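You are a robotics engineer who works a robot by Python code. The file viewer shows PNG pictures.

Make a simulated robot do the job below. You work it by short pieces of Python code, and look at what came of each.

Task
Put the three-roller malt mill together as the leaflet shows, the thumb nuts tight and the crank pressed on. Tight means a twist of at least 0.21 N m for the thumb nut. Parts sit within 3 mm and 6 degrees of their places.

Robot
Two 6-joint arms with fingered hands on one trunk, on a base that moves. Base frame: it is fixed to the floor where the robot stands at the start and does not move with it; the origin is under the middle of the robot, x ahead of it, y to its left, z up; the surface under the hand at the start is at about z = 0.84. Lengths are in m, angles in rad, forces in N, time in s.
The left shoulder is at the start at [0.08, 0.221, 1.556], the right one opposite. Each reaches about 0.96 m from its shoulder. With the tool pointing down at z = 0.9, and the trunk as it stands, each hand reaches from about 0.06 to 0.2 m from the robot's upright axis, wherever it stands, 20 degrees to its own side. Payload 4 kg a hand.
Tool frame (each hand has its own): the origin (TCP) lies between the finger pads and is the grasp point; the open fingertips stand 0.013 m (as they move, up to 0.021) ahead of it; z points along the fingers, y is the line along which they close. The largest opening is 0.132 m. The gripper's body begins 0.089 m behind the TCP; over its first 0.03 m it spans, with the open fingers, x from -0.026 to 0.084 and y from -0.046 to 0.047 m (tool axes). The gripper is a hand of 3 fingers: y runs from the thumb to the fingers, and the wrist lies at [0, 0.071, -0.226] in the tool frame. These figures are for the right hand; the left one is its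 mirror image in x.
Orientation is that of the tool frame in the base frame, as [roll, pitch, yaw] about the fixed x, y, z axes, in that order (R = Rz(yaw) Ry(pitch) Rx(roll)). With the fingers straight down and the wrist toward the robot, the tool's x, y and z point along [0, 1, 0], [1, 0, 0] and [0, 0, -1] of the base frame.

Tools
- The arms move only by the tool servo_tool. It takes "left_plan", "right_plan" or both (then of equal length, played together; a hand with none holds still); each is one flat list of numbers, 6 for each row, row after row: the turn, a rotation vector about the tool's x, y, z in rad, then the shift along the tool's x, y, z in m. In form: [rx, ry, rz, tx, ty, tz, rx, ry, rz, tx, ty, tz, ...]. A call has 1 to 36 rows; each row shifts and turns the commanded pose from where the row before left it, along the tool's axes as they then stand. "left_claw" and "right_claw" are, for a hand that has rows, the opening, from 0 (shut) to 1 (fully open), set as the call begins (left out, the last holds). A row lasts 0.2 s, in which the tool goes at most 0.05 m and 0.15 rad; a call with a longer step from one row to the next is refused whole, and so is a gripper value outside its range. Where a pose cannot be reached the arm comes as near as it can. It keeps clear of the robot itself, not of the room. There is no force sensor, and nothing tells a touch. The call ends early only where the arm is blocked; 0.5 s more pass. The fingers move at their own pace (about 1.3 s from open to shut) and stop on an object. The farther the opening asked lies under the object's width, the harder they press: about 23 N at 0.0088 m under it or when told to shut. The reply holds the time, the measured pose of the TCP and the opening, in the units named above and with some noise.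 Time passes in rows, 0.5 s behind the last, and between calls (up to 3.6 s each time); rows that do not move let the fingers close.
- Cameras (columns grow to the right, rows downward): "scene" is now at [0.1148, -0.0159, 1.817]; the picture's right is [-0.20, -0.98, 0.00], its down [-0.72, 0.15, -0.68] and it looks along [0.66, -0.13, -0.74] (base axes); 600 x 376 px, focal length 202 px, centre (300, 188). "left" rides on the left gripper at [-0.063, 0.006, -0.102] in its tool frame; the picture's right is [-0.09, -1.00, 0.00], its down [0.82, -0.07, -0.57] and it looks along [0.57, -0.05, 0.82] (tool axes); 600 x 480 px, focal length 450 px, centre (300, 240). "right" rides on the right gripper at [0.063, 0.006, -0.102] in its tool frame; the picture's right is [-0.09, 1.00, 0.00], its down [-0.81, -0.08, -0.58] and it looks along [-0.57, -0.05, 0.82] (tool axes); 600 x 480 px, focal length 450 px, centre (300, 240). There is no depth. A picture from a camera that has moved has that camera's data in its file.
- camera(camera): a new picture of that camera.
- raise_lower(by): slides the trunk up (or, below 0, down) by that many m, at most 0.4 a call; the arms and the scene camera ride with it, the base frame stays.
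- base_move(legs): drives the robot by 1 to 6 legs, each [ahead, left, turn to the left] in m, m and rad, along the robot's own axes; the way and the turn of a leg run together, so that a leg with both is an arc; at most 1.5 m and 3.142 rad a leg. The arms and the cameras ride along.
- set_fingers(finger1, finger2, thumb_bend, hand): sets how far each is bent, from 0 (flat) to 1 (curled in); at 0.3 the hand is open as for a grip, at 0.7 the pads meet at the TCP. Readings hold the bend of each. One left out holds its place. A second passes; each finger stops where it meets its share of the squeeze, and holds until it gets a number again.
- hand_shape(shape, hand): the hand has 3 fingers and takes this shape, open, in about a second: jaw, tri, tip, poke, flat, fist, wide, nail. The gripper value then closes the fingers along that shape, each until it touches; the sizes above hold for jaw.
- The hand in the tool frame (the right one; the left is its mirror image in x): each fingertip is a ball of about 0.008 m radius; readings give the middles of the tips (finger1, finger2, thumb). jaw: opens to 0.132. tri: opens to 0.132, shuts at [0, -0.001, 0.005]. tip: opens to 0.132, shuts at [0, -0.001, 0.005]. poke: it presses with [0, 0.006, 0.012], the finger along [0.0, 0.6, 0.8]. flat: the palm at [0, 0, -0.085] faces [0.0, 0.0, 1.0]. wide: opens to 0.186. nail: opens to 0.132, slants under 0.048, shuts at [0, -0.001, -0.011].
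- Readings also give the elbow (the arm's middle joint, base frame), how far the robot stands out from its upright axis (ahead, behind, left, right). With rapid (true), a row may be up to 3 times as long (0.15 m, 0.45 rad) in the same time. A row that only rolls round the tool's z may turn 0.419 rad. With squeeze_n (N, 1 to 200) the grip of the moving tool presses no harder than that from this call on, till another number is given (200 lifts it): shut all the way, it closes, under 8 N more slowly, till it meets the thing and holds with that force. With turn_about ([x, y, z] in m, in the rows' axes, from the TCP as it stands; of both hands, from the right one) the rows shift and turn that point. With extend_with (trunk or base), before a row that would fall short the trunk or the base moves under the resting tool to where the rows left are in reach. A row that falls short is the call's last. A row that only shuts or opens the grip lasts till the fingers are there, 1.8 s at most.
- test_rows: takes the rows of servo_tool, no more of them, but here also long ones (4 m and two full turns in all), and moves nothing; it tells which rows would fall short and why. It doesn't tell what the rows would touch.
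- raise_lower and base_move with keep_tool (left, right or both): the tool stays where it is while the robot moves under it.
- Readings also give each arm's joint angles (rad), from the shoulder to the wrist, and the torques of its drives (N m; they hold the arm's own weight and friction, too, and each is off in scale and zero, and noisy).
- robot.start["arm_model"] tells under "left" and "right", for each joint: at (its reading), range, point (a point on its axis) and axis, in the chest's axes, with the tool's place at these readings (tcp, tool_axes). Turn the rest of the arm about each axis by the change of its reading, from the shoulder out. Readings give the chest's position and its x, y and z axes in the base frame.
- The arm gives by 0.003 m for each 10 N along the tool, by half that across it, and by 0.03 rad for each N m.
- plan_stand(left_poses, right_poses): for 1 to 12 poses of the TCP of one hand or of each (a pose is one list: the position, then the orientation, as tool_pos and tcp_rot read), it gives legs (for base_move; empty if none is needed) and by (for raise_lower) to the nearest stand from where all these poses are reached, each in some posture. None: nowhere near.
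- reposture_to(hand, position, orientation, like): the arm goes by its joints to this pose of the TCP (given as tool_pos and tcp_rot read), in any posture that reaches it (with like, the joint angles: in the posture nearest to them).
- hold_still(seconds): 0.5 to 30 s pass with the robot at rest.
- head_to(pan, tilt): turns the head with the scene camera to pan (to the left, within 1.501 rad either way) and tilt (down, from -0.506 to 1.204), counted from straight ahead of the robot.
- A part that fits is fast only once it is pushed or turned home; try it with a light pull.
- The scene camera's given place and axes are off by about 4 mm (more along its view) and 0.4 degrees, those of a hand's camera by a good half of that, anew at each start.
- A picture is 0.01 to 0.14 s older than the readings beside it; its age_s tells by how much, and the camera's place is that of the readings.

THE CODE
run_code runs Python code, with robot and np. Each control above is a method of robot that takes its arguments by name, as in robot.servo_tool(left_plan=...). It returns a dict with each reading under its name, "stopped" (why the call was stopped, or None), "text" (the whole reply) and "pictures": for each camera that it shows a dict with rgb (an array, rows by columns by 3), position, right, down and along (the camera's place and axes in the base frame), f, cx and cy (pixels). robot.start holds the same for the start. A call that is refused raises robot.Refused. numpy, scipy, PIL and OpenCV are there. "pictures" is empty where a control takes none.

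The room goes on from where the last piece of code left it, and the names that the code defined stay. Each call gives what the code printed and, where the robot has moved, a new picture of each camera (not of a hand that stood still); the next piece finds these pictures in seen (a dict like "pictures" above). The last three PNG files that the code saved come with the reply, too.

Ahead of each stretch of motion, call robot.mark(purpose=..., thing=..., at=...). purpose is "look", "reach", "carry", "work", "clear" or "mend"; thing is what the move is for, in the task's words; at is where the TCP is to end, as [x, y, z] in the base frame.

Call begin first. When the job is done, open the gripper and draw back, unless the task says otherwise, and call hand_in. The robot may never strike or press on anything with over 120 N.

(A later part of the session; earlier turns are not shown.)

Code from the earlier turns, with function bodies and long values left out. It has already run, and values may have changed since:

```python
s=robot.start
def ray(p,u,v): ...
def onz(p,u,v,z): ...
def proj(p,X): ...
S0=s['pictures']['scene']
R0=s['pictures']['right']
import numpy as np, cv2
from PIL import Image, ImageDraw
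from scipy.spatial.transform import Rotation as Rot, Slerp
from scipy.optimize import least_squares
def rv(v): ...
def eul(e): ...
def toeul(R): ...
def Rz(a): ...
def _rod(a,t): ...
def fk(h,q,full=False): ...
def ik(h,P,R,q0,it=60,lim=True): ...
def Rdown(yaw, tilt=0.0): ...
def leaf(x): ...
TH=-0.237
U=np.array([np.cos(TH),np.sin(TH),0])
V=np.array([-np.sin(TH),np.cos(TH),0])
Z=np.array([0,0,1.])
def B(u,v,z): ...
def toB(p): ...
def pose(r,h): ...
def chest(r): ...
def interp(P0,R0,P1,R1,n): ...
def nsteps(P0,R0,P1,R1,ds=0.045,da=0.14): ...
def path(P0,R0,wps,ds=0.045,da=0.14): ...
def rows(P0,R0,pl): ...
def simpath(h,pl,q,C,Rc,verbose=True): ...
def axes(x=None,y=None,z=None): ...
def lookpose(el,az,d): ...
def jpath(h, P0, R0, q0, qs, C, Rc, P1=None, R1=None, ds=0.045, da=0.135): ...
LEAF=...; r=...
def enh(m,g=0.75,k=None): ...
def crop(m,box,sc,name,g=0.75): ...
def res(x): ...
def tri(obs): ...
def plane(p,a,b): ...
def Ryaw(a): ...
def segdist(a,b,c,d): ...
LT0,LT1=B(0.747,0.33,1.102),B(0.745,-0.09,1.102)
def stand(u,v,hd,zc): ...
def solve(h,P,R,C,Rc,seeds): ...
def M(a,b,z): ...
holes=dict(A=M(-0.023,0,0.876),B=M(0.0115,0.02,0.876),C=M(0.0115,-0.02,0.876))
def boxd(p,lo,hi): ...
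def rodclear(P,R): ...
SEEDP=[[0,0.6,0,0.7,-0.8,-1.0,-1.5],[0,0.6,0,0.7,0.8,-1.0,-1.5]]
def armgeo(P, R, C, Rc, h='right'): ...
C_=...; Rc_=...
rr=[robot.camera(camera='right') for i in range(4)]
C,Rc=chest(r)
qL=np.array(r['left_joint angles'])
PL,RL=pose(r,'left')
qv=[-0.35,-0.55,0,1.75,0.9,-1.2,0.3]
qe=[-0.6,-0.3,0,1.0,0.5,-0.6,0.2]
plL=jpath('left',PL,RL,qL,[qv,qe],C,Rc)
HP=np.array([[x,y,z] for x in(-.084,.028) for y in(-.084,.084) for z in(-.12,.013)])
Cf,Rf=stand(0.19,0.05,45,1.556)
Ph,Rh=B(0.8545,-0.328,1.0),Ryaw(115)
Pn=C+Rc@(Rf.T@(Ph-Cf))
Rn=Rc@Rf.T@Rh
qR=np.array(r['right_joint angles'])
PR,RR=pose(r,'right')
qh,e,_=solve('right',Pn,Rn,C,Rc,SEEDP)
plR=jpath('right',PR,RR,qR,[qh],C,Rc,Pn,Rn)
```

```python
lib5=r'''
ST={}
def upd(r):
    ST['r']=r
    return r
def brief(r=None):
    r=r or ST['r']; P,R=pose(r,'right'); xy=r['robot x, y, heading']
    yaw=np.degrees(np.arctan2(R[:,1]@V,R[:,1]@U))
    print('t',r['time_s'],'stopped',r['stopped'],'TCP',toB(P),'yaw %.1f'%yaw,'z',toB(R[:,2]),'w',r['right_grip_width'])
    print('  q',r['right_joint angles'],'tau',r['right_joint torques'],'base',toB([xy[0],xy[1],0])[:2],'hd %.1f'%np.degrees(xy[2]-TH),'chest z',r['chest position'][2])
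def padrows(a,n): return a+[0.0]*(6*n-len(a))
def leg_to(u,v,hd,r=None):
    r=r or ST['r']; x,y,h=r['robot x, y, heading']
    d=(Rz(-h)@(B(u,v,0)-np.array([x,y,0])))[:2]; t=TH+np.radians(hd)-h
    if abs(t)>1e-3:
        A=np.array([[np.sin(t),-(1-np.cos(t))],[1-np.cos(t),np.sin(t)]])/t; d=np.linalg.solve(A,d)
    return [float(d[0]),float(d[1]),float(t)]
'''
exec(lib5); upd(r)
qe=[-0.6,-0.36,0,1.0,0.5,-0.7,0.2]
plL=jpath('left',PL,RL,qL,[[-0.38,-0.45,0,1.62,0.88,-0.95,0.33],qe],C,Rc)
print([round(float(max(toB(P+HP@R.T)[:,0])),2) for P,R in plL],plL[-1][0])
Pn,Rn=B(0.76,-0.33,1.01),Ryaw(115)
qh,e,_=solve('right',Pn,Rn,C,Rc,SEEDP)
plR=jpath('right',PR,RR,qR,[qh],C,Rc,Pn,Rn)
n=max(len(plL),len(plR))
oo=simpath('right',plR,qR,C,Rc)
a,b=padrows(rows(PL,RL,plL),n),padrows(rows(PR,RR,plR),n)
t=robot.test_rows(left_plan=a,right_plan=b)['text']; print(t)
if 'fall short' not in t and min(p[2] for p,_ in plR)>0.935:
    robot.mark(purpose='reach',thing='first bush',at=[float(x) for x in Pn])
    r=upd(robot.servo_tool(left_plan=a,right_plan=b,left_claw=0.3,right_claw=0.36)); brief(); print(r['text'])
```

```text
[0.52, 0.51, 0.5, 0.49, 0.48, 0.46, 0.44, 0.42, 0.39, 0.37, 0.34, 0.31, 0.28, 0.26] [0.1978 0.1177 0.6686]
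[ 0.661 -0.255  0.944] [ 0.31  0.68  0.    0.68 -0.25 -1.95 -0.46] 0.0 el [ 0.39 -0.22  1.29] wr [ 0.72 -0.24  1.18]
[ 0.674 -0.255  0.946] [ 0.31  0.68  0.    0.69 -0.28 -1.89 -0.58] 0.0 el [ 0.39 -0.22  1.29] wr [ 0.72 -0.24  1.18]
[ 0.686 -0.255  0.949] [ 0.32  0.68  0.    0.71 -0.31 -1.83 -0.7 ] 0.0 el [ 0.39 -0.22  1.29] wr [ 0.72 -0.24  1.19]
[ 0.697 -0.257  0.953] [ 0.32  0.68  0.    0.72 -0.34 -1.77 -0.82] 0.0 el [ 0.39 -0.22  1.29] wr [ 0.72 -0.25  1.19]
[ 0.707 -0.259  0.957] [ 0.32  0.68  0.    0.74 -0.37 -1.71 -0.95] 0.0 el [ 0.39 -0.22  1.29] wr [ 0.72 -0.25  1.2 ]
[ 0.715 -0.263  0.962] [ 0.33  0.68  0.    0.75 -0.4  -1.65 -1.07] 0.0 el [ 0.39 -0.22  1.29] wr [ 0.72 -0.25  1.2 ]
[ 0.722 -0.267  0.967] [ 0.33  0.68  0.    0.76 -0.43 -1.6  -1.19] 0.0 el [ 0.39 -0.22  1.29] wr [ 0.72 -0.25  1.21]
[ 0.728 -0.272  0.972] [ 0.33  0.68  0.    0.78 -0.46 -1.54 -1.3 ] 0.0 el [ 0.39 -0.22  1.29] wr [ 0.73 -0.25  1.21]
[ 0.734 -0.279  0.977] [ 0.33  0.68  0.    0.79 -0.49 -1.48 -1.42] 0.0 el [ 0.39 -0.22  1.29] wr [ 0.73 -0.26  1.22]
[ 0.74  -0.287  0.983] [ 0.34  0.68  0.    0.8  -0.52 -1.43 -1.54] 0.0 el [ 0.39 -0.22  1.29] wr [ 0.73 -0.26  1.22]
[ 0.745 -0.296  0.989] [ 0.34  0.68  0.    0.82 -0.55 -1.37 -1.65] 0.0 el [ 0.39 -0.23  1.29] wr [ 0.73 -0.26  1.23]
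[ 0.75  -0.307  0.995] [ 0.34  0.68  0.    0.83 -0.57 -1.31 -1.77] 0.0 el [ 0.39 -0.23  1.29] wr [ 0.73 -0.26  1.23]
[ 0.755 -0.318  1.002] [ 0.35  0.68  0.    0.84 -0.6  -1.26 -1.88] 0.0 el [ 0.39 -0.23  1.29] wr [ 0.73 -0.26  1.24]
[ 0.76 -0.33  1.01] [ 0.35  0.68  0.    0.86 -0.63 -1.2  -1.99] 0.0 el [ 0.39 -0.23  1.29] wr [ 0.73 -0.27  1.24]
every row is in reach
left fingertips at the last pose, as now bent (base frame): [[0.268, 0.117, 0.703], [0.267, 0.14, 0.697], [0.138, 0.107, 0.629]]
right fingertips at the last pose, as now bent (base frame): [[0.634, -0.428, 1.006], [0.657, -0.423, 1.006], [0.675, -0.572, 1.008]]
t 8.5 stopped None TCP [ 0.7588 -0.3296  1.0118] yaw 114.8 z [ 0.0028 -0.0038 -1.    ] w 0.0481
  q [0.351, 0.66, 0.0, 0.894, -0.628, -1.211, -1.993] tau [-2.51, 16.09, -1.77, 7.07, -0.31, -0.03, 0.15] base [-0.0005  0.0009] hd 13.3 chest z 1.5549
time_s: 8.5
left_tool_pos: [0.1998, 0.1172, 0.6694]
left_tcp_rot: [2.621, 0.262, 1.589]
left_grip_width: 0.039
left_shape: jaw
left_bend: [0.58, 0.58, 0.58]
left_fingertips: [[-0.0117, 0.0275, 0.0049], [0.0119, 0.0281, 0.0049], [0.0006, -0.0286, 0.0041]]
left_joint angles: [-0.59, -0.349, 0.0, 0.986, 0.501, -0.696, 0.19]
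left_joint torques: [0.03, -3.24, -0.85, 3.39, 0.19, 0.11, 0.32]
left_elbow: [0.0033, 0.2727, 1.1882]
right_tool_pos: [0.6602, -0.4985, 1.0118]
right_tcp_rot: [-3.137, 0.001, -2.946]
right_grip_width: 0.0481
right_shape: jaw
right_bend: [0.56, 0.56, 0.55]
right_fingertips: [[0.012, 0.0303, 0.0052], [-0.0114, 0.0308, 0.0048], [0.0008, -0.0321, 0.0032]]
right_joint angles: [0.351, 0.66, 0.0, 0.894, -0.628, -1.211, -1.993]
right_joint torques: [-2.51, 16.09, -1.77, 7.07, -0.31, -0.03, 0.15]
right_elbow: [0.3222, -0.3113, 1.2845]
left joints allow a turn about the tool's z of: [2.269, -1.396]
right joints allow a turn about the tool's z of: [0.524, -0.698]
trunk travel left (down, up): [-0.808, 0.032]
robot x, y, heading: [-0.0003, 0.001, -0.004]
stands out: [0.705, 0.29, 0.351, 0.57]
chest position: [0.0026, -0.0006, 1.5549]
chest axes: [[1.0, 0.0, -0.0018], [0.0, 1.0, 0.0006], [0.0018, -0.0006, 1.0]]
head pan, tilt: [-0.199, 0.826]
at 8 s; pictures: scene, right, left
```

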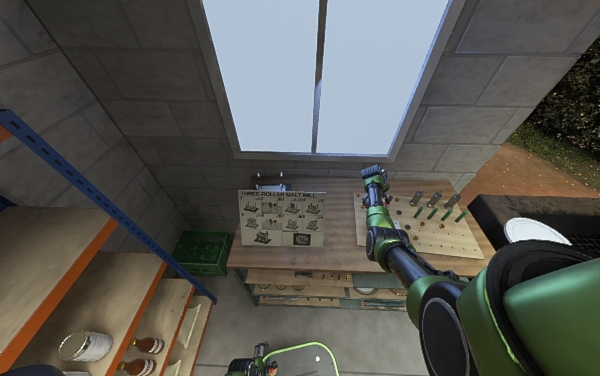

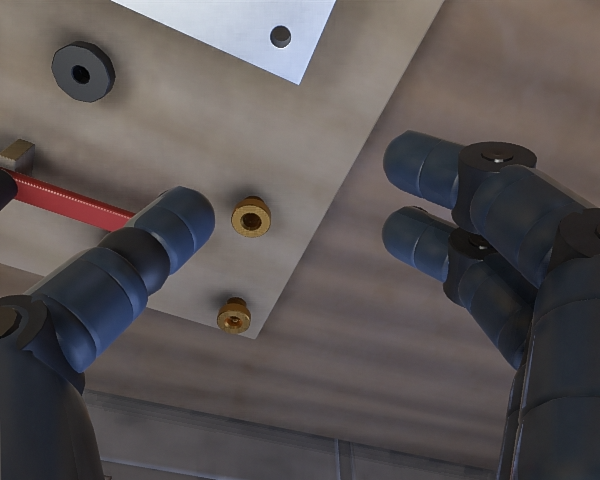

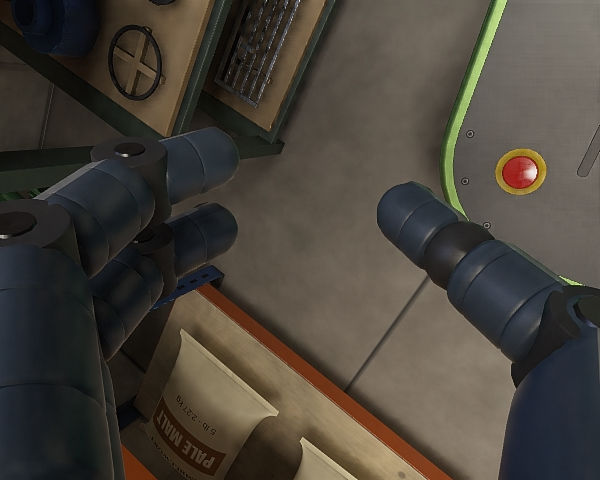

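```python
lib6=r'''
def snap(n=4,cam='right'):
    ps=[robot.camera(camera=cam)['pictures'][cam] for i in range(n)]
    p=dict(ps[-1]); p['rgb']=np.mean([x['rgb'].astype(float) for x in ps],0)
    for k in ('position','right','down','along'): p[k]=np.array(p[k],float)
    if cam!='scene': p['tcp']=pose(ST['r'],cam); p['tips']=np.array(ST['r'][cam+'_fingertips']); p['w']=ST['r'][cam+'_grip_width']
    p['t']=ST['r']['time_s']; p['base']=ST['r']['robot x, y, heading']
    return p
def intool(p):
    P,R=p['tcp']; q=dict(p)
    q['position']=R.T@(p['position']-P)
    for k in ('right','down','along'): q[k]=R.T@p[k]
    return q
def onplane(p,u,v,n,c):
    o,d=ray(p,u,v); n=np.array(n,float); return o+d*(c-n@o)/(n@d)
'''
exec(lib6)
p1=snap(); pt=intool(p1)
print({k:pt[k] for k in ('position','right','down','along')})
print(proj(pt,p1['tips']))
for n,(u,v,x) in dict(j1=(497,157,.023),j1b=(602,228,.024),j2=(480,243,-.001),th1=(135,255,.0),th2=(3,318,.012)).items(): print(n,onplane(pt,u,v,[1,0,0],x))
for z in (0.865,0.87): print(z,toB(onz(p1,251,221,z)),toB(onz(p1,234,321,z)),np.linalg.norm(onz(p1,231,221,z)-onz(p1,271,221,z)),toB(onz(p1,80,74,z)),np.linalg.norm(onz(p1,51,68,z)-onz(p1,113,78,z)))
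for a,b in [((251,221),(563,184)),((234,321),(527,149)),((254,339),(506,146))]:
    X,e=tri([(p1,*a),(LEAF,*b)]); print(toB(X),e)
X,e=tri([(p1,280.5,37),(R0,459,338)]); print('plate hole',toB(X),e)
X,e=tri([(p1,299,84.5),(R0,506,319)]); print('plate corner',toB(X),e)
X,e=tri([(p1,80,74),(R0,485,421)]); print('nut',toB(X),e)
crop(p1['rgb'],(200,180,300,345),6,'a.png')
Image.fromarray(enh(p1['rgb'],0.6)).resize((1200,960),Image.BICUBIC).save('b.png')
```

```text
{'position': array([ 0.0621,  0.0062, -0.1019]), 'right': array([-0.0925,  0.9957, -0.0028]), 'down': array([-0.8149, -0.0772, -0.5744]), 'along': array([-0.5722, -0.0508,  0.8185])}
[[410.6951 151.6903]
 [408.793  228.3807]
 [179.9043 212.6513]]
j1 [ 0.023   0.04   -0.0239]
j1b [ 0.024   0.0447 -0.0502]
j2 [-0.001   0.0418 -0.0184]
th1 [ 0.     -0.0397 -0.014 ]
th2 [ 0.012  -0.0491 -0.0466]
0.865 [ 0.861  -0.3269  0.865 ] [ 0.9539 -0.3141  0.865 ] 0.026233220512039683 [ 0.8015 -0.4391  0.865 ] 0.032213597584977674
0.87 [ 0.8578 -0.3274  0.87  ] [ 0.9488 -0.3148  0.87  ] 0.025705601434967317 [ 0.7994 -0.4373  0.87  ] 0.031565697392198645
[ 0.8557 -0.328   0.8707] [array([-0.1, -2.2]), array([-0.3, -1. ])]
[ 0.9448 -0.3156  0.8708] [array([ 0.2, -3.1]), array([-0.2, -1.5])]
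[ 0.9677 -0.2941  0.8613] [array([ 0.3, -3.8]), array([-0.2, -1.9])]
plate hole [ 0.7417 -0.3447  0.8906] [array([-0.3, -3.6]), array([ 3.1, -0.1])]
plate corner [ 0.7595 -0.3294  0.8901] [array([-0.3, -2.6]), array([ 2.7, -0. ])]
nut [ 0.7978 -0.4371  0.8715] [array([-0.6, -2.2]), array([1.7, 0. ])]
at 8 s; pictures: a.png, b.png
```

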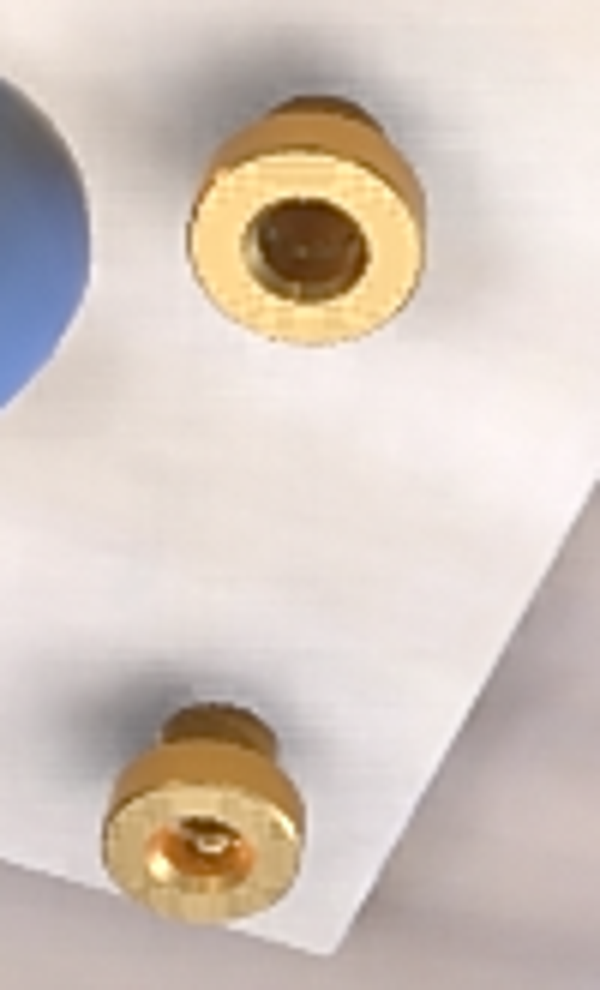

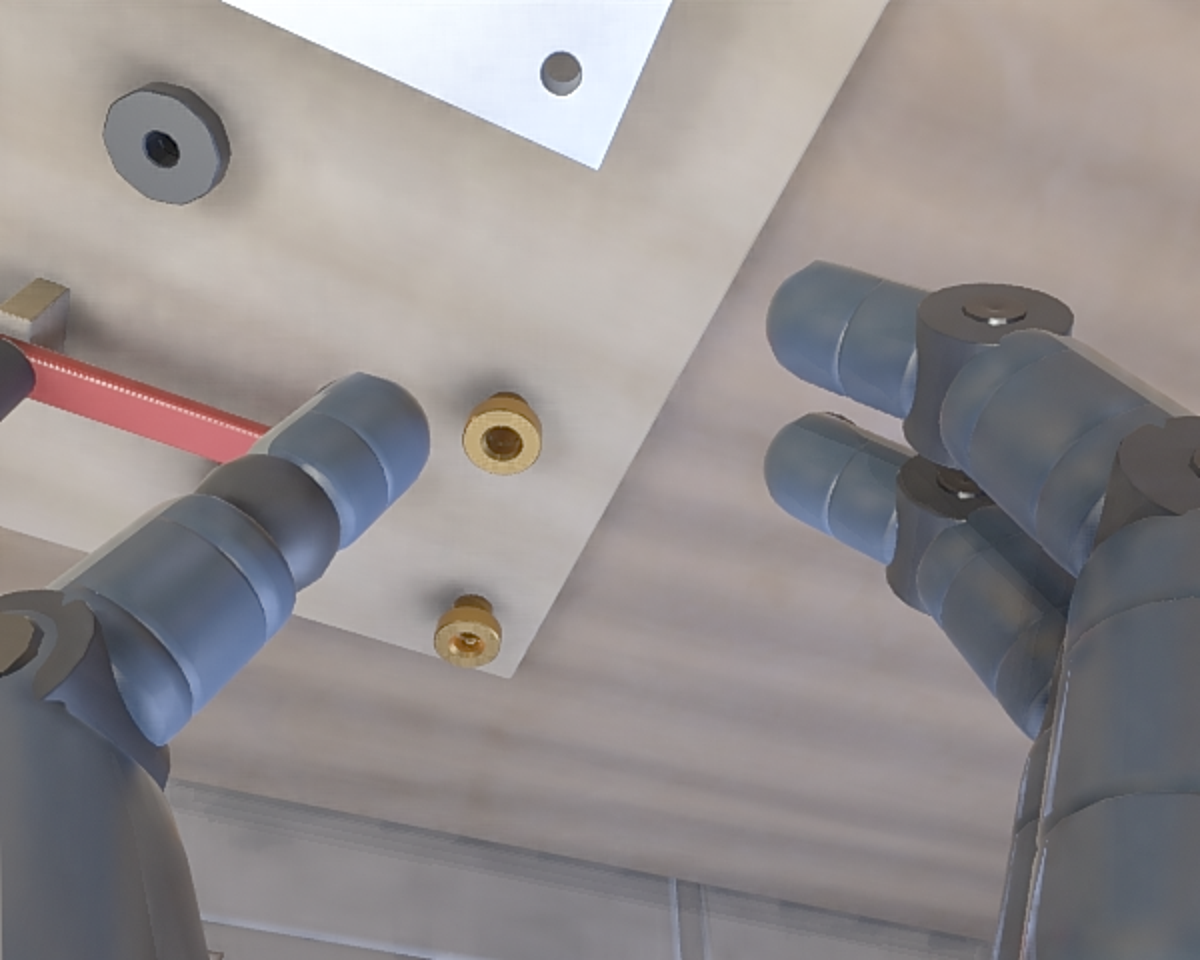

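```python
pl_=seen['left']
fr=toB(onz(pl_,283,150,0.0)); print('frame corner',fr, 'base edge',[onz(pl_,u,v,0.25)[:2] for u,v in [(493,0),(441,150),(455,210)]])
leg=leg_to(0.18,0.05,45); print(leg)
if fr[0]>0.49:
    robot.mark(purpose='reach',thing='first bush',at=[float(x) for x in B(0.856,-0.328,0.87)])
    r=upd(robot.base_move(legs=[leg],keep_tool='right')); brief(); print(r['text'])
    r=upd(robot.head_to(pan=-1.1,tilt=0.95)); brief()
```

```text
frame corner [ 0.4802  0.3767 -0.    ] base edge [array([ 0.2358, -0.0136]), array([0.234 , 0.1381]), array([0.1967, 0.1963])]
[0.18388745088947817, -0.04571211873468778, 0.5523981633974483]
at 8 s; pictures: none, as the robot has not moved
```

```python
leg=leg_to(0.165,0.05,50); print(leg)
robot.mark(purpose='reach',thing='first bush',at=[float(x) for x in B(0.856,-0.328,0.87)])
r=upd(robot.base_move(legs=[leg],keep_tool='right')); brief(); print(r['text'])
r=upd(robot.head_to(pan=-1.05,tilt=1.0)); brief()
```

```text
[0.16952673326642526, -0.04591189223658194, 0.6396646259971648]
t 14.0 stopped None TCP [ 0.757  -0.3328  1.0124] yaw 114.7 z [ 0.0016  0.0036 -1.    ] w 0.0481
  q [1.48, 0.098, 0.0, 1.737, -0.349, -1.227, -2.595] tau [-1.72, 9.19, -1.18, 6.98, -0.11, 0.36, 0.18] base [0.1651 0.0517] hd 50.0 chest z 1.5557
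time_s: 14.0
left_tool_pos: [0.2655, 0.2228, 0.6682]
left_tcp_rot: [2.62, 0.261, 2.223]
left_grip_width: 0.039
left_shape: jaw
left_bend: [0.58, 0.58, 0.58]
left_fingertips: [[-0.0117, 0.0275, 0.0049], [0.0119, 0.0281, 0.0049], [0.0006, -0.0286, 0.0041]]
left_joint angles: [-0.586, -0.349, 0.0, 0.984, 0.501, -0.7, 0.187]
left_joint torques: [-0.08, -3.44, -0.82, 3.74, 0.16, 0.09, 0.29]
left_elbow: [0.0159, 0.2285, 1.1884]
right_tool_pos: [0.6577, -0.5012, 1.0124]
right_tcp_rot: [3.139, 0.003, -2.948]
right_grip_width: 0.0481
right_shape: jaw
right_bend: [0.56, 0.56, 0.55]
right_fingertips: [[0.012, 0.0303, 0.0052], [-0.0114, 0.0308, 0.0048], [0.0008, -0.0321, 0.0032]]
right_joint angles: [1.48, 0.098, 0.0, 1.737, -0.349, -1.227, -2.595]
right_joint torques: [-1.72, 9.19, -1.18, 6.98, -0.11, 0.36, 0.18]
right_elbow: [0.4171, -0.1759, 1.1876]
trunk travel left (down, up): [-0.808, 0.032]
robot x, y, heading: [0.1726, 0.0115, 0.635]
stands out: [0.29, 0.29, 0.35, 0.767]
chest position: [0.1743, 0.0089, 1.5557]
chest axes: [[0.8063, 0.5915, 0.0001], [-0.5915, 0.8063, 0.001], [0.0005, -0.0008, 1.0]]
head pan, tilt: [-0.201, 0.826]
t 15.6 stopped None TCP [ 0.7572 -0.3326  1.0123] yaw 114.7 z [ 0.0007  0.001  -1.    ] w 0.0481
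  q [1.48, 0.098, 0.0, 1.737, -0.349, -1.227, -2.595] tau [-1.87, 8.96, -1.13, 7.51, -0.19, 0.25, 0.3] base [0.165  0.0517] hd 49.9 chest z 1.5558
at 16 s; pictures: scene, left
```

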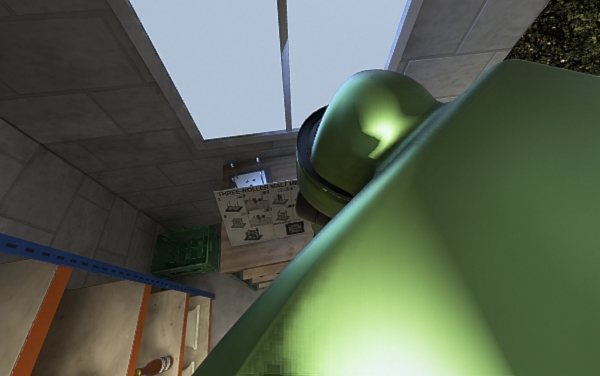

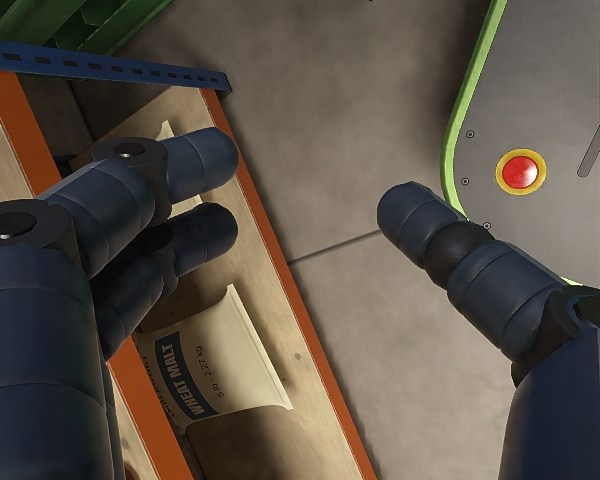

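```python
S1=snap(6,'scene'); crop(S1['rgb'],(215,145,295,205),14,'a.png')
p1b=snap()
lib7=r'''
def go(wps,claw=None,ds=0.045,da=0.14,check=True,tail=0,dry=False,start=None,**kw):
    r=ST['r']; P0,R0=start or pose(r,'right')
    pl=path(P0,R0,wps,ds,da)
    return gopl(pl,claw,check,tail,dry,start,**kw)
def gopl(pl,claw=None,check=True,tail=0,dry=False,start=None,**kw):
    r=ST['r']; P0,R0=start or pose(r,'right')
    a=rows(P0,R0,pl)+[0.0]*6*tail
    if check:
        C,Rc=chest(r); o=simpath('right',pl,r['right_joint angles'],C,Rc,verbose=dry)
        cl=min(segdist(x[2],x[3],LT0,LT1) for x in o)
        t=robot.test_rows(right_plan=a)['text']
        if dry or 'every row is in reach' not in t or cl<0.062:
            print('NOT MOVED; leaflet clearance %.3f'%cl,t); return None
        print('rows',len(a)//6,'leaflet clearance %.3f'%cl,'min flex %.2f'%min(x[0][3] for x in o))
    if claw is not None: kw['right_claw']=float(claw)
    r=upd(robot.servo_tool(right_plan=a,**kw)); brief(); return r
def mark(purpose,thing,P): robot.mark(purpose=purpose,thing=thing,at=[round(float(x),4) for x in P])
'''
exec(lib7)
mark('reach','first bush',B(0.856,-0.328,0.87))
go([(B(0.83,-0.329,0.97),Ryaw(105)),(B(0.855,-0.328,0.915),Ryaw(100))],claw=0.33)
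p2=snap()
```

```text
rows 4 leaflet clearance 0.134 min flex 1.08
t 16.9 stopped None TCP [ 0.8544 -0.3283  0.913 ] yaw 100.3 z [-0.0015 -0.0029 -1.    ] w 0.0437
  q [1.335, 0.374, 0.0, 1.077, -0.627, -1.073, -2.014] tau [-1.85, 12.42, -1.42, 7.07, -0.35, 0.08, 0.25] base [0.165  0.0517] hd 49.9 chest z 1.5567
at 17 s; pictures: scene, right, a.png
```

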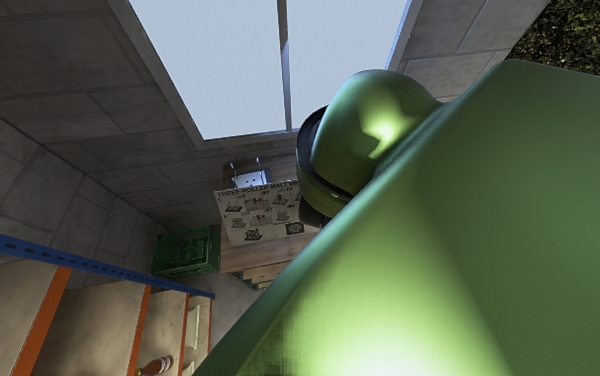

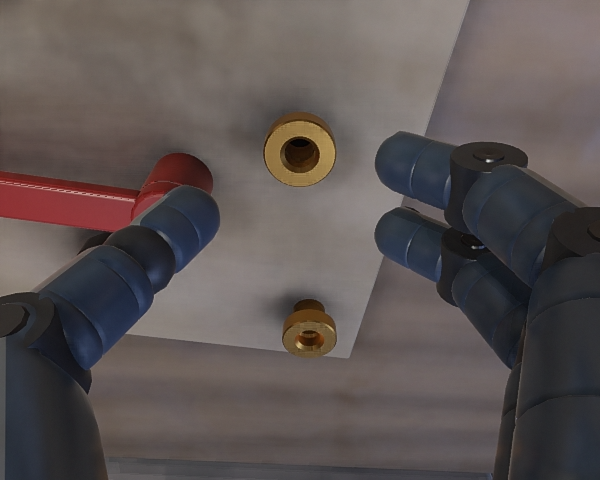

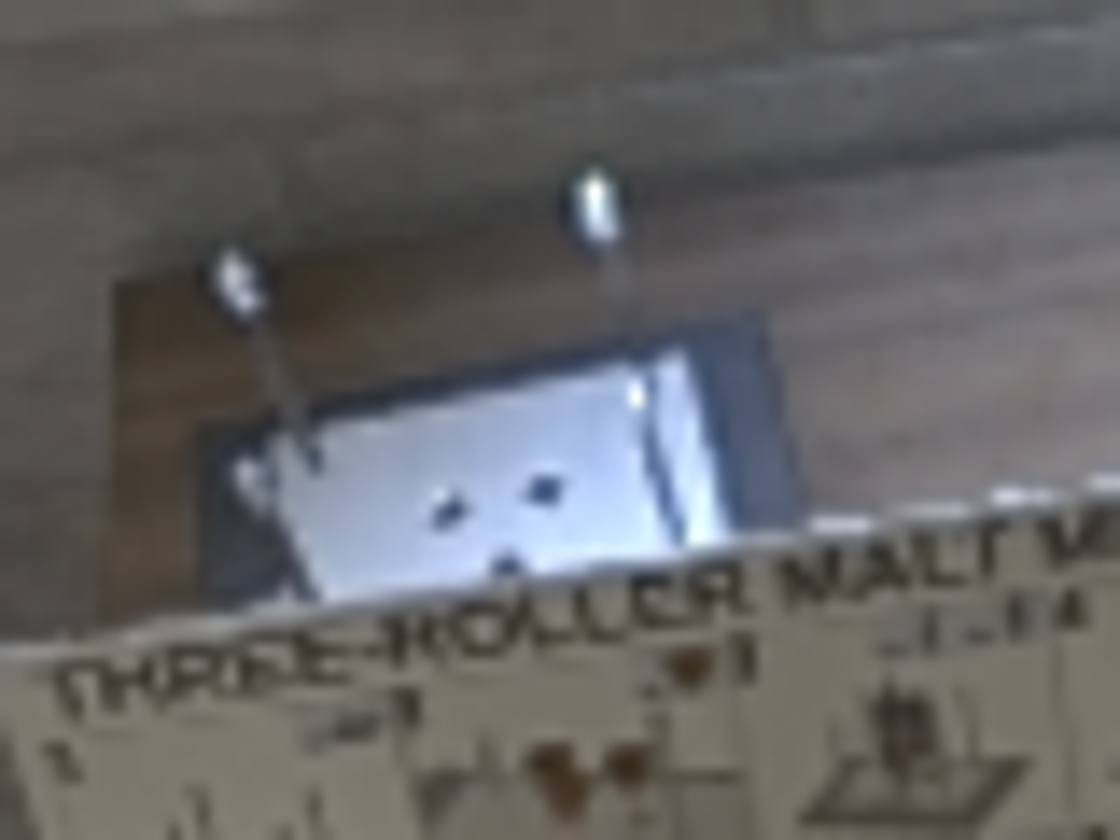

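```python
lib8=r'''
from scipy.ndimage import map_coordinates, gaussian_filter
def circ(c,r,a0=0,a1=360,n=48,R=None):
    a=np.radians(np.linspace(a0,a1,n,endpoint=(a1-a0)<359.9)); R=np.eye(3) if R is None else R
    pts=np.array(c)+r*(np.cos(a)[:,None]*R[:,0]+np.sin(a)[:,None]*R[:,1])
    tan=-np.sin(a)[:,None]*R[:,0]+np.cos(a)[:,None]*R[:,1]
    return pts,tan
def arc(p,c,r,a0,a1,n=24,ax=None):
    # angles measured from the direction toward the camera (0 = near side)
    ax=Z if ax is None else ax/np.linalg.norm(ax)
    d=p['position']-np.array(c); d=d-ax*(d@ax); d/=np.linalg.norm(d)
    return circ(c,r,a0,a1,n,np.stack([d,np.cross(ax,d),ax],1))
def seg(a,b,n=16,m=0.0):
    a,b=np.array(a,float),np.array(b,float); t=np.linspace(m,1-m,n)[:,None]
    return a+(b-a)*t,np.tile((b-a)/np.linalg.norm(b-a),(n,1))
def sil(p,c0,c1,r,n=10,sides=(1,-1)):
    c0,c1=np.array(c0,float),np.array(c1,float); ax=(c1-c0)/np.linalg.norm(c1-c0)
    d=p['position']-c0; d=d-ax*(d@ax); D=np.linalg.norm(d); d/=D; e=np.cross(ax,d)
    ca=min(0.99,r/D); sa=np.sqrt(1-ca*ca); o=[]
    for s_ in sides:
        off=r*(d*ca+s_*e*sa); o.append(seg(c0+off,c1+off,n))
    return np.vstack([x[0] for x in o]),np.vstack([x[1] for x in o])
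def prep(p):
    if 'g' not in p:
        im=np.sqrt(np.asarray(p['rgb'],float)+4)*10
        p['g']=np.stack([gaussian_filter(im[...,k],0.5) for k in range(3)],-1)
    return p['g']
def findedge(p,uv,nrm,w,bias=0.5):
    g=prep(p); s_=np.arange(-w-1,w+1.01,0.25); tn=np.stack([-nrm[:,1],nrm[:,0]],1)
    prof=0
    for o in(-1,0,1):
        xy=uv[:,None,:]+nrm[:,None,:]*s_[None,:,None]+tn[:,None,:]*o*0.7-0.5
        prof=prof+np.stack([map_coordinates(g[...,k],[xy[...,1],xy[...,0]],order=1,mode='nearest') for k in range(3)],-1)/3
    d=np.linalg.norm(prof[:,4:]-prof[:,:-4],axis=2); sc=s_[2:-2]
    dw=d*np.exp(-bias*(sc/max(w,1))**2)[None]
    k=dw[:,2:-2].argmax(1)+2; i=np.arange(len(k))
    idx=k[:,None]+np.arange(-2,3)[None]; ww=d[i[:,None],idx]; ww=ww-ww.min(1,keepdims=True)*0.8+1e-6
    off=(sc[idx]*ww).sum(1)/ww.sum(1)
    return off,d[i,k]
def edgefit(fn,x0,ws=(5,3,2,1.5),prior=None,minstr=2.0,scale=1e-3,verbose=True):
    # fn(x)-> list of (pic,(pts,tan)); pic may hold 'mask' (True = usable)
    x=np.array(x0,float)
    for w in ws:
        tg=[]
        for p,(pts,tan) in fn(x):
            uv=proj(p,pts); t=proj(p,pts+tan*1e-4)-uv; t/=np.linalg.norm(t,axis=1,keepdims=True); nr=np.stack([t[:,1],-t[:,0]],1)
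            off,st=findedge(p,uv,nr,w)
            H,W=p['rgb'].shape[:2]
            ok=(st>minstr)&(uv[:,0]>3)&(uv[:,0]<W-3)&(uv[:,1]>3)&(uv[:,1]<H-3)
            if 'mask' in p: ok&=p['mask'][np.clip(uv[:,1].astype(int),0,H-1),np.clip(uv[:,0].astype(int),0,W-1)]
            tg.append((uv+nr*off[:,None],nr,ok*np.clip(st/8,0,1)))
        def res(x):
            o=[((proj(p,pts)-e)*nr).sum(1)*wt for (p,(pts,tan)),(e,nr,wt) in zip(fn(x),tg)]
            if prior is not None: o.append(np.atleast_1d(prior(x)))
            return np.concatenate(o)
        sol=least_squares(res,x,loss='soft_l1',f_scale=0.4,x_scale=scale,diff_step=None); x=sol.x
    rr=np.concatenate([(((proj(p,pts)-e)*nr).sum(1))[wt>0] for (p,(pts,tan)),(e,nr,wt) in zip(fn(x),tg)])
    try: sd=np.sqrt(np.diag(np.linalg.inv(sol.jac.T@sol.jac)))*0.5
    except Exception: sd=None
    if verbose: print('edgefit n',len(rr),'med|r| %.2f'%np.median(np.abs(rr)),'p90 %.2f'%np.percentile(np.abs(rr),90),'sd(mm)',None if sd is None else np.round(sd*1000,2))
    ST['tg']=tg
    return x
def overlay(p,curves,box,sc,name=None,g=0.7,pts=()):
    x0,y0,x1,y1=[int(v) for v in box]; H,W=p['rgb'].shape[:2]; x0=max(0,x0); y0=max(0,y0); x1=min(W,x1); y1=min(H,y1)
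    im=Image.fromarray(enh(np.asarray(p['rgb'])[y0:y1,x0:x1],g)).resize((int((x1-x0)*sc),int((y1-y0)*sc)),Image.BICUBIC); d=ImageDraw.Draw(im)
    for c in curves:
        col=(0,255,0)
        if isinstance(c[0],dict):
            if c[0]['rgb'] is not p['rgb']: continue
            c=c[1]
        for u,v in proj(p,c[0]):
            X,Y=(u-x0)*sc,(v-y0)*sc; d.ellipse([X-1.2,Y-1.2,X+1.2,Y+1.2],fill=col)
    for q in pts:
        u,v=proj(p,q); X,Y=(u-x0)*sc,(v-y0)*sc; d.line([X-6,Y,X+6,Y],fill=(255,0,0)); d.line([X,Y-6,X,Y+6],fill=(255,0,0))
    if name: im.save(name)
    return im
def around(p,X,h,w=None):
    u,v=proj(p,X); w=w or h; return (u-w,v-h,u+w,v+h)
def hcat(ims,name):
    H=max(i.height for i in ims); im=Image.new('RGB',(sum(i.width for i in ims),H)); x=0
    for i in ims: im.paste(i,(x,0)); x+=i.width
    im.save(name)
'''
exec(lib8)
def bushcurves(p,c,rf,hf,rs,hs,rb=None,ax=Z):
    c=np.array(c); o=[(p,arc(p,c,rf,0,360,48,ax)),(p,arc(p,c-ax*hf,rf,-65,65,20,ax))]
    if hs: o.append((p,arc(p,c-ax*hs,rs,-35,35,10,ax)))
    if rb: o.append((p,arc(p,c,rb,0,360,24,ax)))
    return o
X6,e=tri([(p1b,*proj(p1b,onz(p1,251,221,0.87))),(p2,300,154)]); print(toB(X6),e)
hcat([overlay(p2,[],(250,100,350,200),7),overlay(p2,[],(270,285,350,370),7)],'a.png')
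crop(p1b['rgb'],(200,180,300,345),5,'b.png')
```

```text
[ 0.8517 -0.3293  0.8799] [array([-1.6,  0.1]), array([ 2.9, -0.8])]
at 17 s; pictures: a.png, b.png
```

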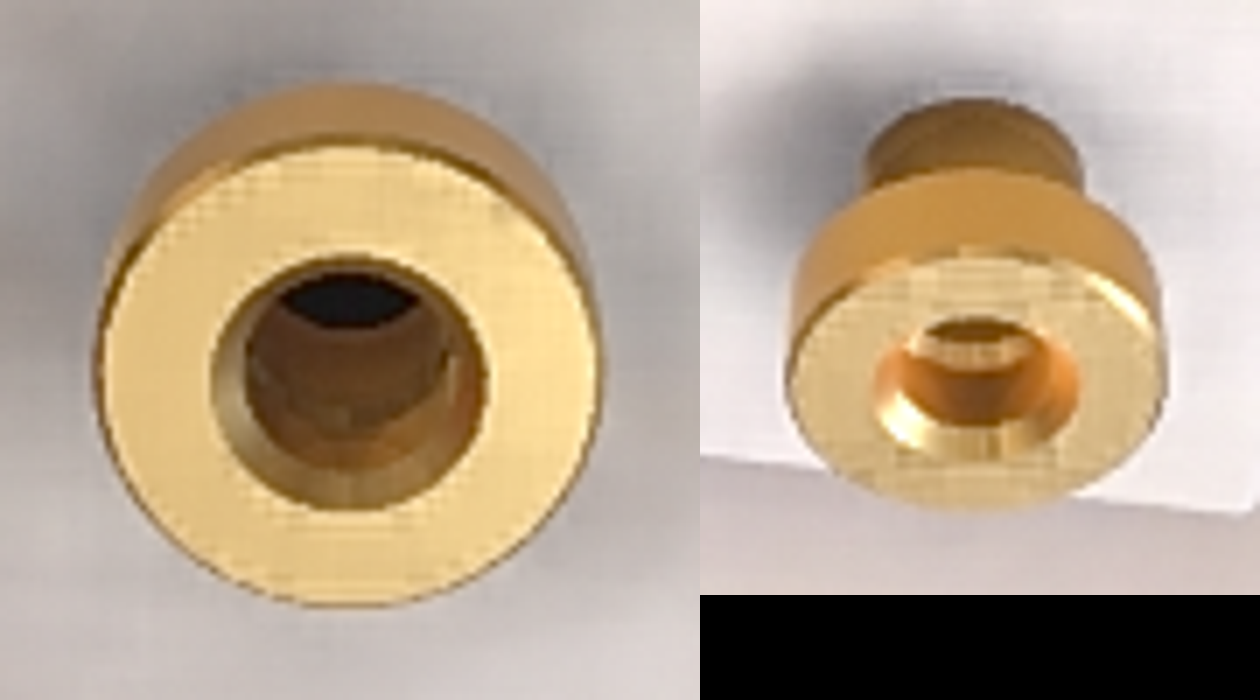

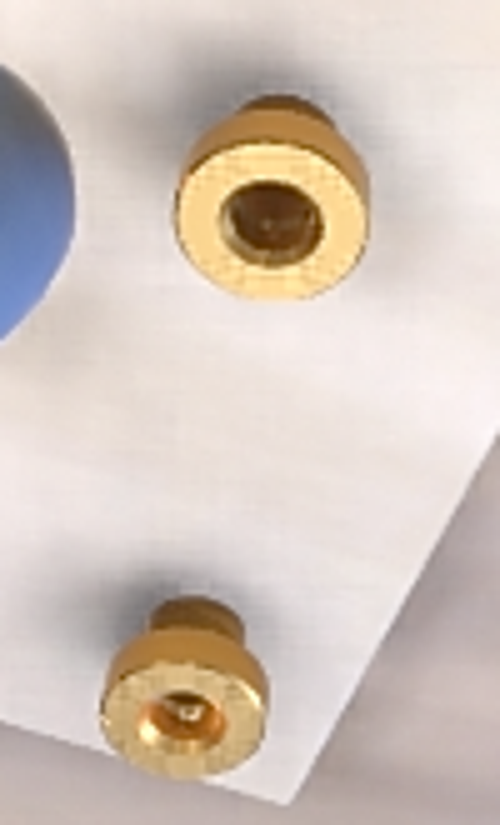

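```python
R0d=dict(R0); R0d['tcp']=pose(s,'right')
for p in (R0d,p1,p1b,p2):
    q=intool(p); print(q['position'],q['right'],q['along'])
def fn(x):
    o=[]
    for k,p in enumerate((p1,p2)):
        for j in range(2):
            c=x[4+3*j:7+3*j]+(x[10:13] if k==0 else 0)
            o+=bushcurves(p,c,x[0],x[1],x[2],x[3] if (j==1 or k==0) else 0)
    return o
x0=np.r_[0.0127,0.008,0.008,0.019,onz(p2,299.8,153.5,0.871),onz(p2,309.7,339.8,0.871),0,0,0]
x0[10:13]=onz(p1,251,221,0.871)-x0[4:7]
x=edgefit(fn,x0,prior=lambda x:x[10:13]/0.001*0.5)
print(x[:4],toB(x[4:7]),toB(x[7:10]),x[10:13])
hcat([overlay(p2,fn(x),(250,100,350,200),7),overlay(p2,fn(x),(270,285,350,370),7)],'a.png')
overlay(p1,fn(x),(200,180,300,345),5,'b.png')
```

```text
[ 0.0645  0.0071 -0.102 ] [-0.0938  0.9956 -0.0023] [-0.5731 -0.0522  0.8179]
[ 0.0621  0.0062 -0.1019] [-0.0925  0.9957 -0.0028] [-0.5722 -0.0508  0.8185]
[ 0.0627  0.0055 -0.1025] [-0.0918  0.9958 -0.0003] [-0.5744 -0.0527  0.8168]
[ 0.0639  0.0044 -0.1029] [-0.0939  0.9957  0.0002] [-0.5736 -0.0542  0.8173]
edgefit n 302 med|r| 0.24 p90 0.82 sd(mm) [0.13 0.15 0.39 0.59 0.67 0.12 1.48 1.7  0.22 1.57 0.93 0.09 0.97]
[0.0121 0.008  0.0079 0.0191] [ 0.8549 -0.3302  0.875 ] [ 0.945  -0.3179  0.8748] [0.0006 0.0023 0.0005]
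at 17 s; pictures: a.png, b.png
```

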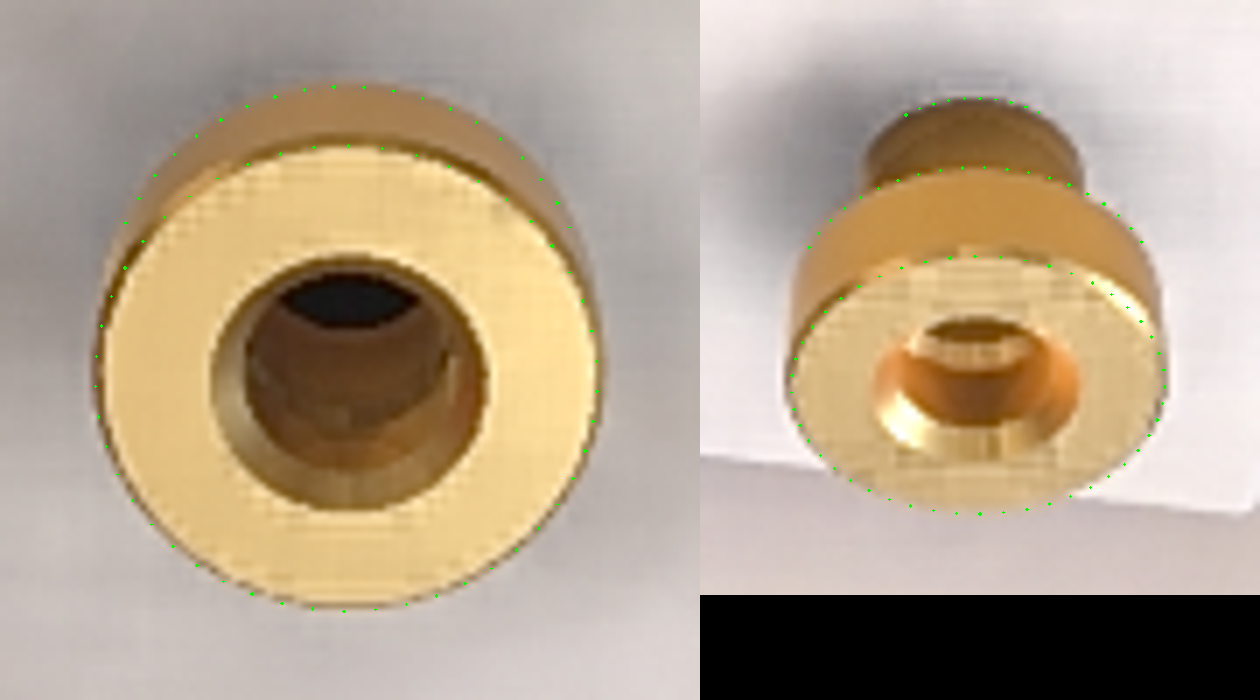

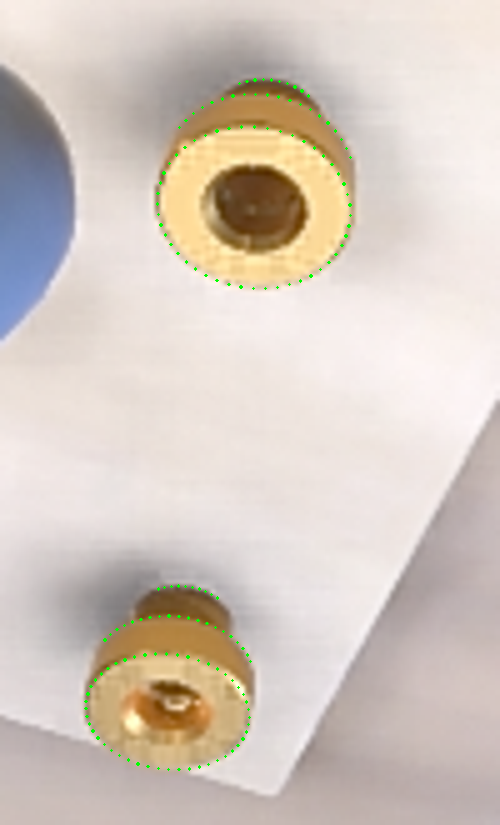

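```python
CAM=dict(position=np.array([0.0632,0.0058,-0.1022]),right=np.array([-0.093,0.9957,-0.001]),along=np.array([-0.5733,-0.0525,0.8176]))
CAM['along']/=np.linalg.norm(CAM['along']); CAM['right']-=CAM['along']*(CAM['along']@CAM['right']); CAM['right']/=np.linalg.norm(CAM['right']); CAM['down']=np.cross(CAM['along'],CAM['right'])
def tcam(p,off=np.zeros(3)):
    prep(p); q=dict(p); q.update(CAM); q['position']=CAM['position']+off; return q
def ballarc(p,c,r,a0,a1,n=14):
    d=np.array(c)-p['position']; D=np.linalg.norm(d); d/=D
    e1=p['right']-d*(d@p['right']); e1/=np.linalg.norm(e1); e2=np.cross(d,e1)
    return circ(np.array(c)-d*r*r/D,r*np.sqrt(1-(r/D)**2),a0,a1,n,np.stack([e1,e2,d],1))
def fn(x):
    o=[]
    for p in (p1,p2):
        q=tcam(p,x[:3]); t=p['tips'].copy(); t[:,0]=[0.012,-0.012,0]; t[:,2]=[0.005,0.005,0.004]
        o+=[(q,ballarc(q,t[0],x[3],125,215)),(q,ballarc(q,t[1],x[3],125,215)),(q,ballarc(q,t[2],x[3],-45,45))]
    return o
x=edgefit(fn,[0.001,-0.001,0,0.008],ws=(7,4,2,2)); print(x,p1['tips'],p2['tips'])
overlay(tcam(p2,x[:3]),fn(x),(120,100,520,300),3.5,'a.png')
```

```text
edgefit n 84 med|r| 0.80 p90 2.20 sd(mm) [0.47 0.06 0.76 0.13]
[ 0.0027 -0.     -0.002   0.0078] [[ 0.012   0.0303  0.0052]
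 [-0.0114  0.0308  0.0048]
 [ 0.0008 -0.0321  0.0032]] [[ 0.0118  0.0289  0.0049]
 [-0.0115  0.0296  0.0054]
 [ 0.0006 -0.0311  0.004 ]]
at 17 s; pictures: a.png
```

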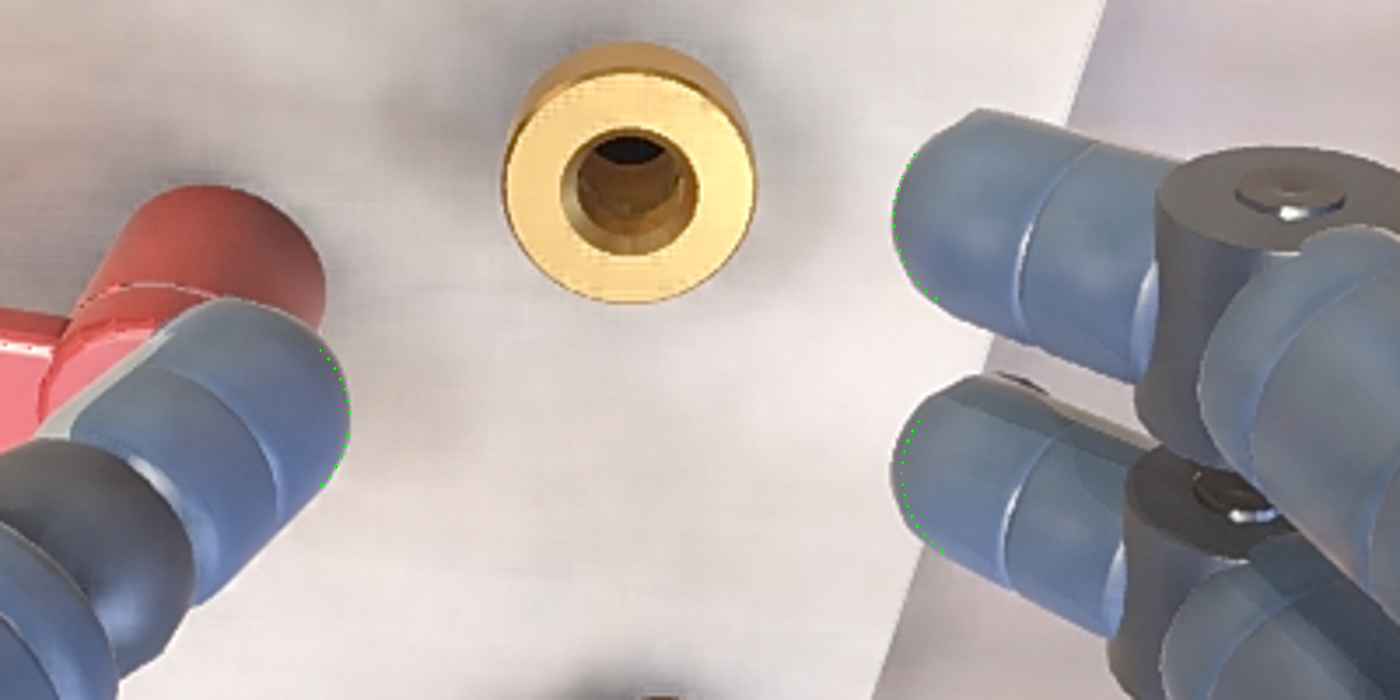

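```python
lib9=r'''
CAL=dict(off=np.zeros(3),rot=np.zeros(3))
def tcp_of(p):
    # TCP pose: mean of the reading and of what the picture's own pose implies
    P,R=p['tcp']; Rc_=np.stack([p['right'],p['down'],p['along']],1); Rt=np.stack([CAM['right'],CAM['down'],CAM['along']],1)
    R2=Rot.from_matrix(Rc_@Rt.T).as_matrix(); P2=p['position']-R2@CAM['position']
    return (P+P2)/2, R@rv(0.5*Rot.from_matrix(R.T@R2).as_rotvec())
def wcam(p,off=None,rot=None,T=None):
    off=CAL['off'] if off is None else off; rot=CAL['rot'] if rot is None else rot
    if 'T' not in p: p['T']=tcp_of(p)
    prep(p); P,R=T or p['T']; q=dict(p); Rr=R@rv(rot)
    q['position']=P+R@(CAM['position']+off)
    for k in('right','down','along'): q[k]=Rr@CAM[k]
    return q
def tcam(p,off=None,rot=None): return wcam(p,off,rot,(np.zeros(3),np.eye(3)))
'''
exec(lib9)
for dx in (0,0.001,0.002,0.003):
  for dy in (0,):
    a_,b_,c_=[wcam(p,np.array([dx,dy,0])) for p in (R0d,p1,p2)]
    print(dx,[ (np.round(toB(X),4),e) for X,e in (tri([(b_,280.5,37),(a_,459,338)]),tri([(b_,299,84.5),(a_,506,319)]),tri([(b_,251,221),(c_,299.8,153.5)]))])
```

```text
0 [(array([ 0.7413, -0.3453,  0.8908]), [array([-0.4, -4. ]), array([ 3.6, -0.2])]), (array([ 0.7591, -0.33  ,  0.8903]), [array([-0.3, -3. ]), array([ 3.2, -0.1])]), (array([ 0.8525, -0.329 ,  0.8784]), [array([-0.6, -0. ]), array([ 1.1, -0.2])])]
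0.001 [(array([ 0.7411, -0.3454,  0.8898]), [array([-0.2, -2.6]), array([ 2.3, -0.1])]), (array([ 0.759 , -0.3301,  0.8893]), [array([-0.2, -1.7]), array([ 1.8, -0. ])]), (array([ 0.8515, -0.3293,  0.8784]), [array([-0.4, -0. ]), array([ 0.7, -0.1])])]
0.002 [(array([ 0.7409, -0.3456,  0.8888]), [array([-0.1, -1.2]), array([ 1.1, -0. ])]), (array([ 0.759 , -0.3302,  0.8882]), [array([-0.1, -0.5]), array([ 0.5, -0. ])]), (array([ 0.8506, -0.3296,  0.8784]), [array([-0.2, -0. ]), array([ 0.3, -0.1])])]
0.003 [(array([ 0.7408, -0.3458,  0.8878]), [array([0. , 0.1]), array([-0.1,  0. ])]), (array([ 0.7589, -0.3302,  0.8872]), [array([0.1, 0.8]), array([-0.8,  0. ])]), (array([ 0.8496, -0.3299,  0.8784]), [array([0., 0.]), array([-0.,  0.])])]
at 17 s; pictures: none, as the robot has not moved
```

```python
CAL['off']=np.array([0.0027,0,-0.002])
Wp=[wcam(p) for p in (p1,p1b,p2)]
def bushcurves(p,c,rf,hf,rs,hs,rb=None,ax=Z,side=True):
    c=np.array(c); o=[(p,arc(p,c,rf-0.0004,-180,180,40,ax)),(p,arc(p,c-ax*hf,rf,-65,65,20,ax))]
    if hs: o.append((p,arc(p,c-ax*hs,rs,-35,35,10,ax)))
    if rb: o.append((p,arc(p,c,rb,0,360,24,ax)))
    return o
def fn(x):
    o=[]
    for k,p in enumerate(Wp):
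        for j in range(2):
            c=np.r_[x[5+2*j:7+2*j],x[9]]+x[10+3*k:13+3*k]
            o+=bushcurves(p,c,x[0],x[1],x[2],x[3] if (j==1 or k<2) else 0,x[4] if j==0 else None)
    return o
a_=onz(Wp[2],299.8,153.5,0.878); b_=onz(Wp[2],309.7,339.8,0.878)
x0=np.r_[0.0124,0.008,0.008,0.019,0.0066,a_[:2],b_[:2],0.878,onz(Wp[0],251,221,0.878)-a_,onz(Wp[1],254,224,0.878)-a_,0,0,0]
x=edgefit(fn,x0,prior=lambda x:x[10:]/0.0006*0.5)
print(x[:5],toB(np.r_[x[5:7],x[9]]),toB(np.r_[x[7:9],x[9]]),x[10:])
XB=x.copy()
c=np.r_[x[5:7],x[9]]+x[16:19]; P,R=p2['T']; print('in tool',R.T@(c-P))
```

```text
edgefit n 482 med|r| 0.20 p90 0.61 sd(mm) [0.11 0.12 0.3  0.45 0.07 1.35 0.41 2.15 0.44 2.03 0.47 0.4  0.49 0.49 0.4  0.52 0.83 0.39 0.83]
[0.0126 0.0074 0.008  0.0191 0.0067] [ 0.8536 -0.3295  0.8756] [ 0.9445 -0.3172  0.8756] [ 0.0001  0.0002  0.0001  0.0003 -0.0003  0.0003 -0.0006  0.0001 -0.0005]
in tool [ 0.0011 -0.0002  0.0383]
at 17 s; pictures: none, as the robot has not moved
```

```python
def rel(d,w=None,n=1,claw=None,tail=0,**kw):
    # relative move in tool axes, n equal rows (turn w about tool axes)
    d=np.array(d,float); w=np.zeros(3) if w is None else np.array(w,float)
    pl=interp(np.zeros(3),np.eye(3),d,rv(w),n)
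    a=rows(np.zeros(3),np.eye(3),pl)+[0.0]*6*tail
    if claw is not None: kw['right_claw']=float(claw)
    r=upd(robot.servo_tool(right_plan=a,**kw)); brief(); return r
def grip(val=0.0,sq=None):
    kw={} if sq is None else dict(squeeze_n=sq)
    r=upd(robot.servo_tool(right_plan=[0.0]*6,right_claw=float(val),**kw)); brief(); print('  tips',r['right_fingertips'],r['right_bend']); return r
rel([0.0011,-0.0016,0.0378],n=2)
p3=snap()
def fitbush(p,c0,tilt=False,shank=False,ws=(6,3,2),prior=None):
    def fn(x):
        ax=p['up'] if 'up' in p else Z
        if tilt: ax=ax+np.array([x[3],x[4],0])*50; ax=ax/np.linalg.norm(ax)
        return bushcurves(p,x[:3],XB[0],XB[1],XB[2],XB[3] if shank else 0,XB[4],ax)
    x=edgefit(fn,np.r_[c0,0,0] if tilt else c0,ws=ws,prior=prior); return x,fn(x)
q=tcam(p3); q['up']=-Z
x,cv=fitbush(q,[0,0.0014,0.0005],ws=(8,4,2)); print(x)
overlay(q,cv,(170,100,430,300),4,'a.png')
```

```text
t 17.8 stopped None TCP [ 0.852  -0.3292  0.8785] yaw 100.2 z [ 0.0038 -0.004  -1.    ] w 0.043
  q [1.337, 0.41, 0.0, 0.906, -0.679, -0.965, -1.918] tau [-2.07, 13.95, -1.31, 6.43, -0.22, 0.41, 0.36] base [0.1649 0.0517] hd 49.9 chest z 1.5553
edgefit n 84 med|r| 0.31 p90 0.69 sd(mm) [0.15 0.04 0.26]
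[-0.0011 -0.0002  0.0029]
at 18 s; pictures: scene, right, a.png
```

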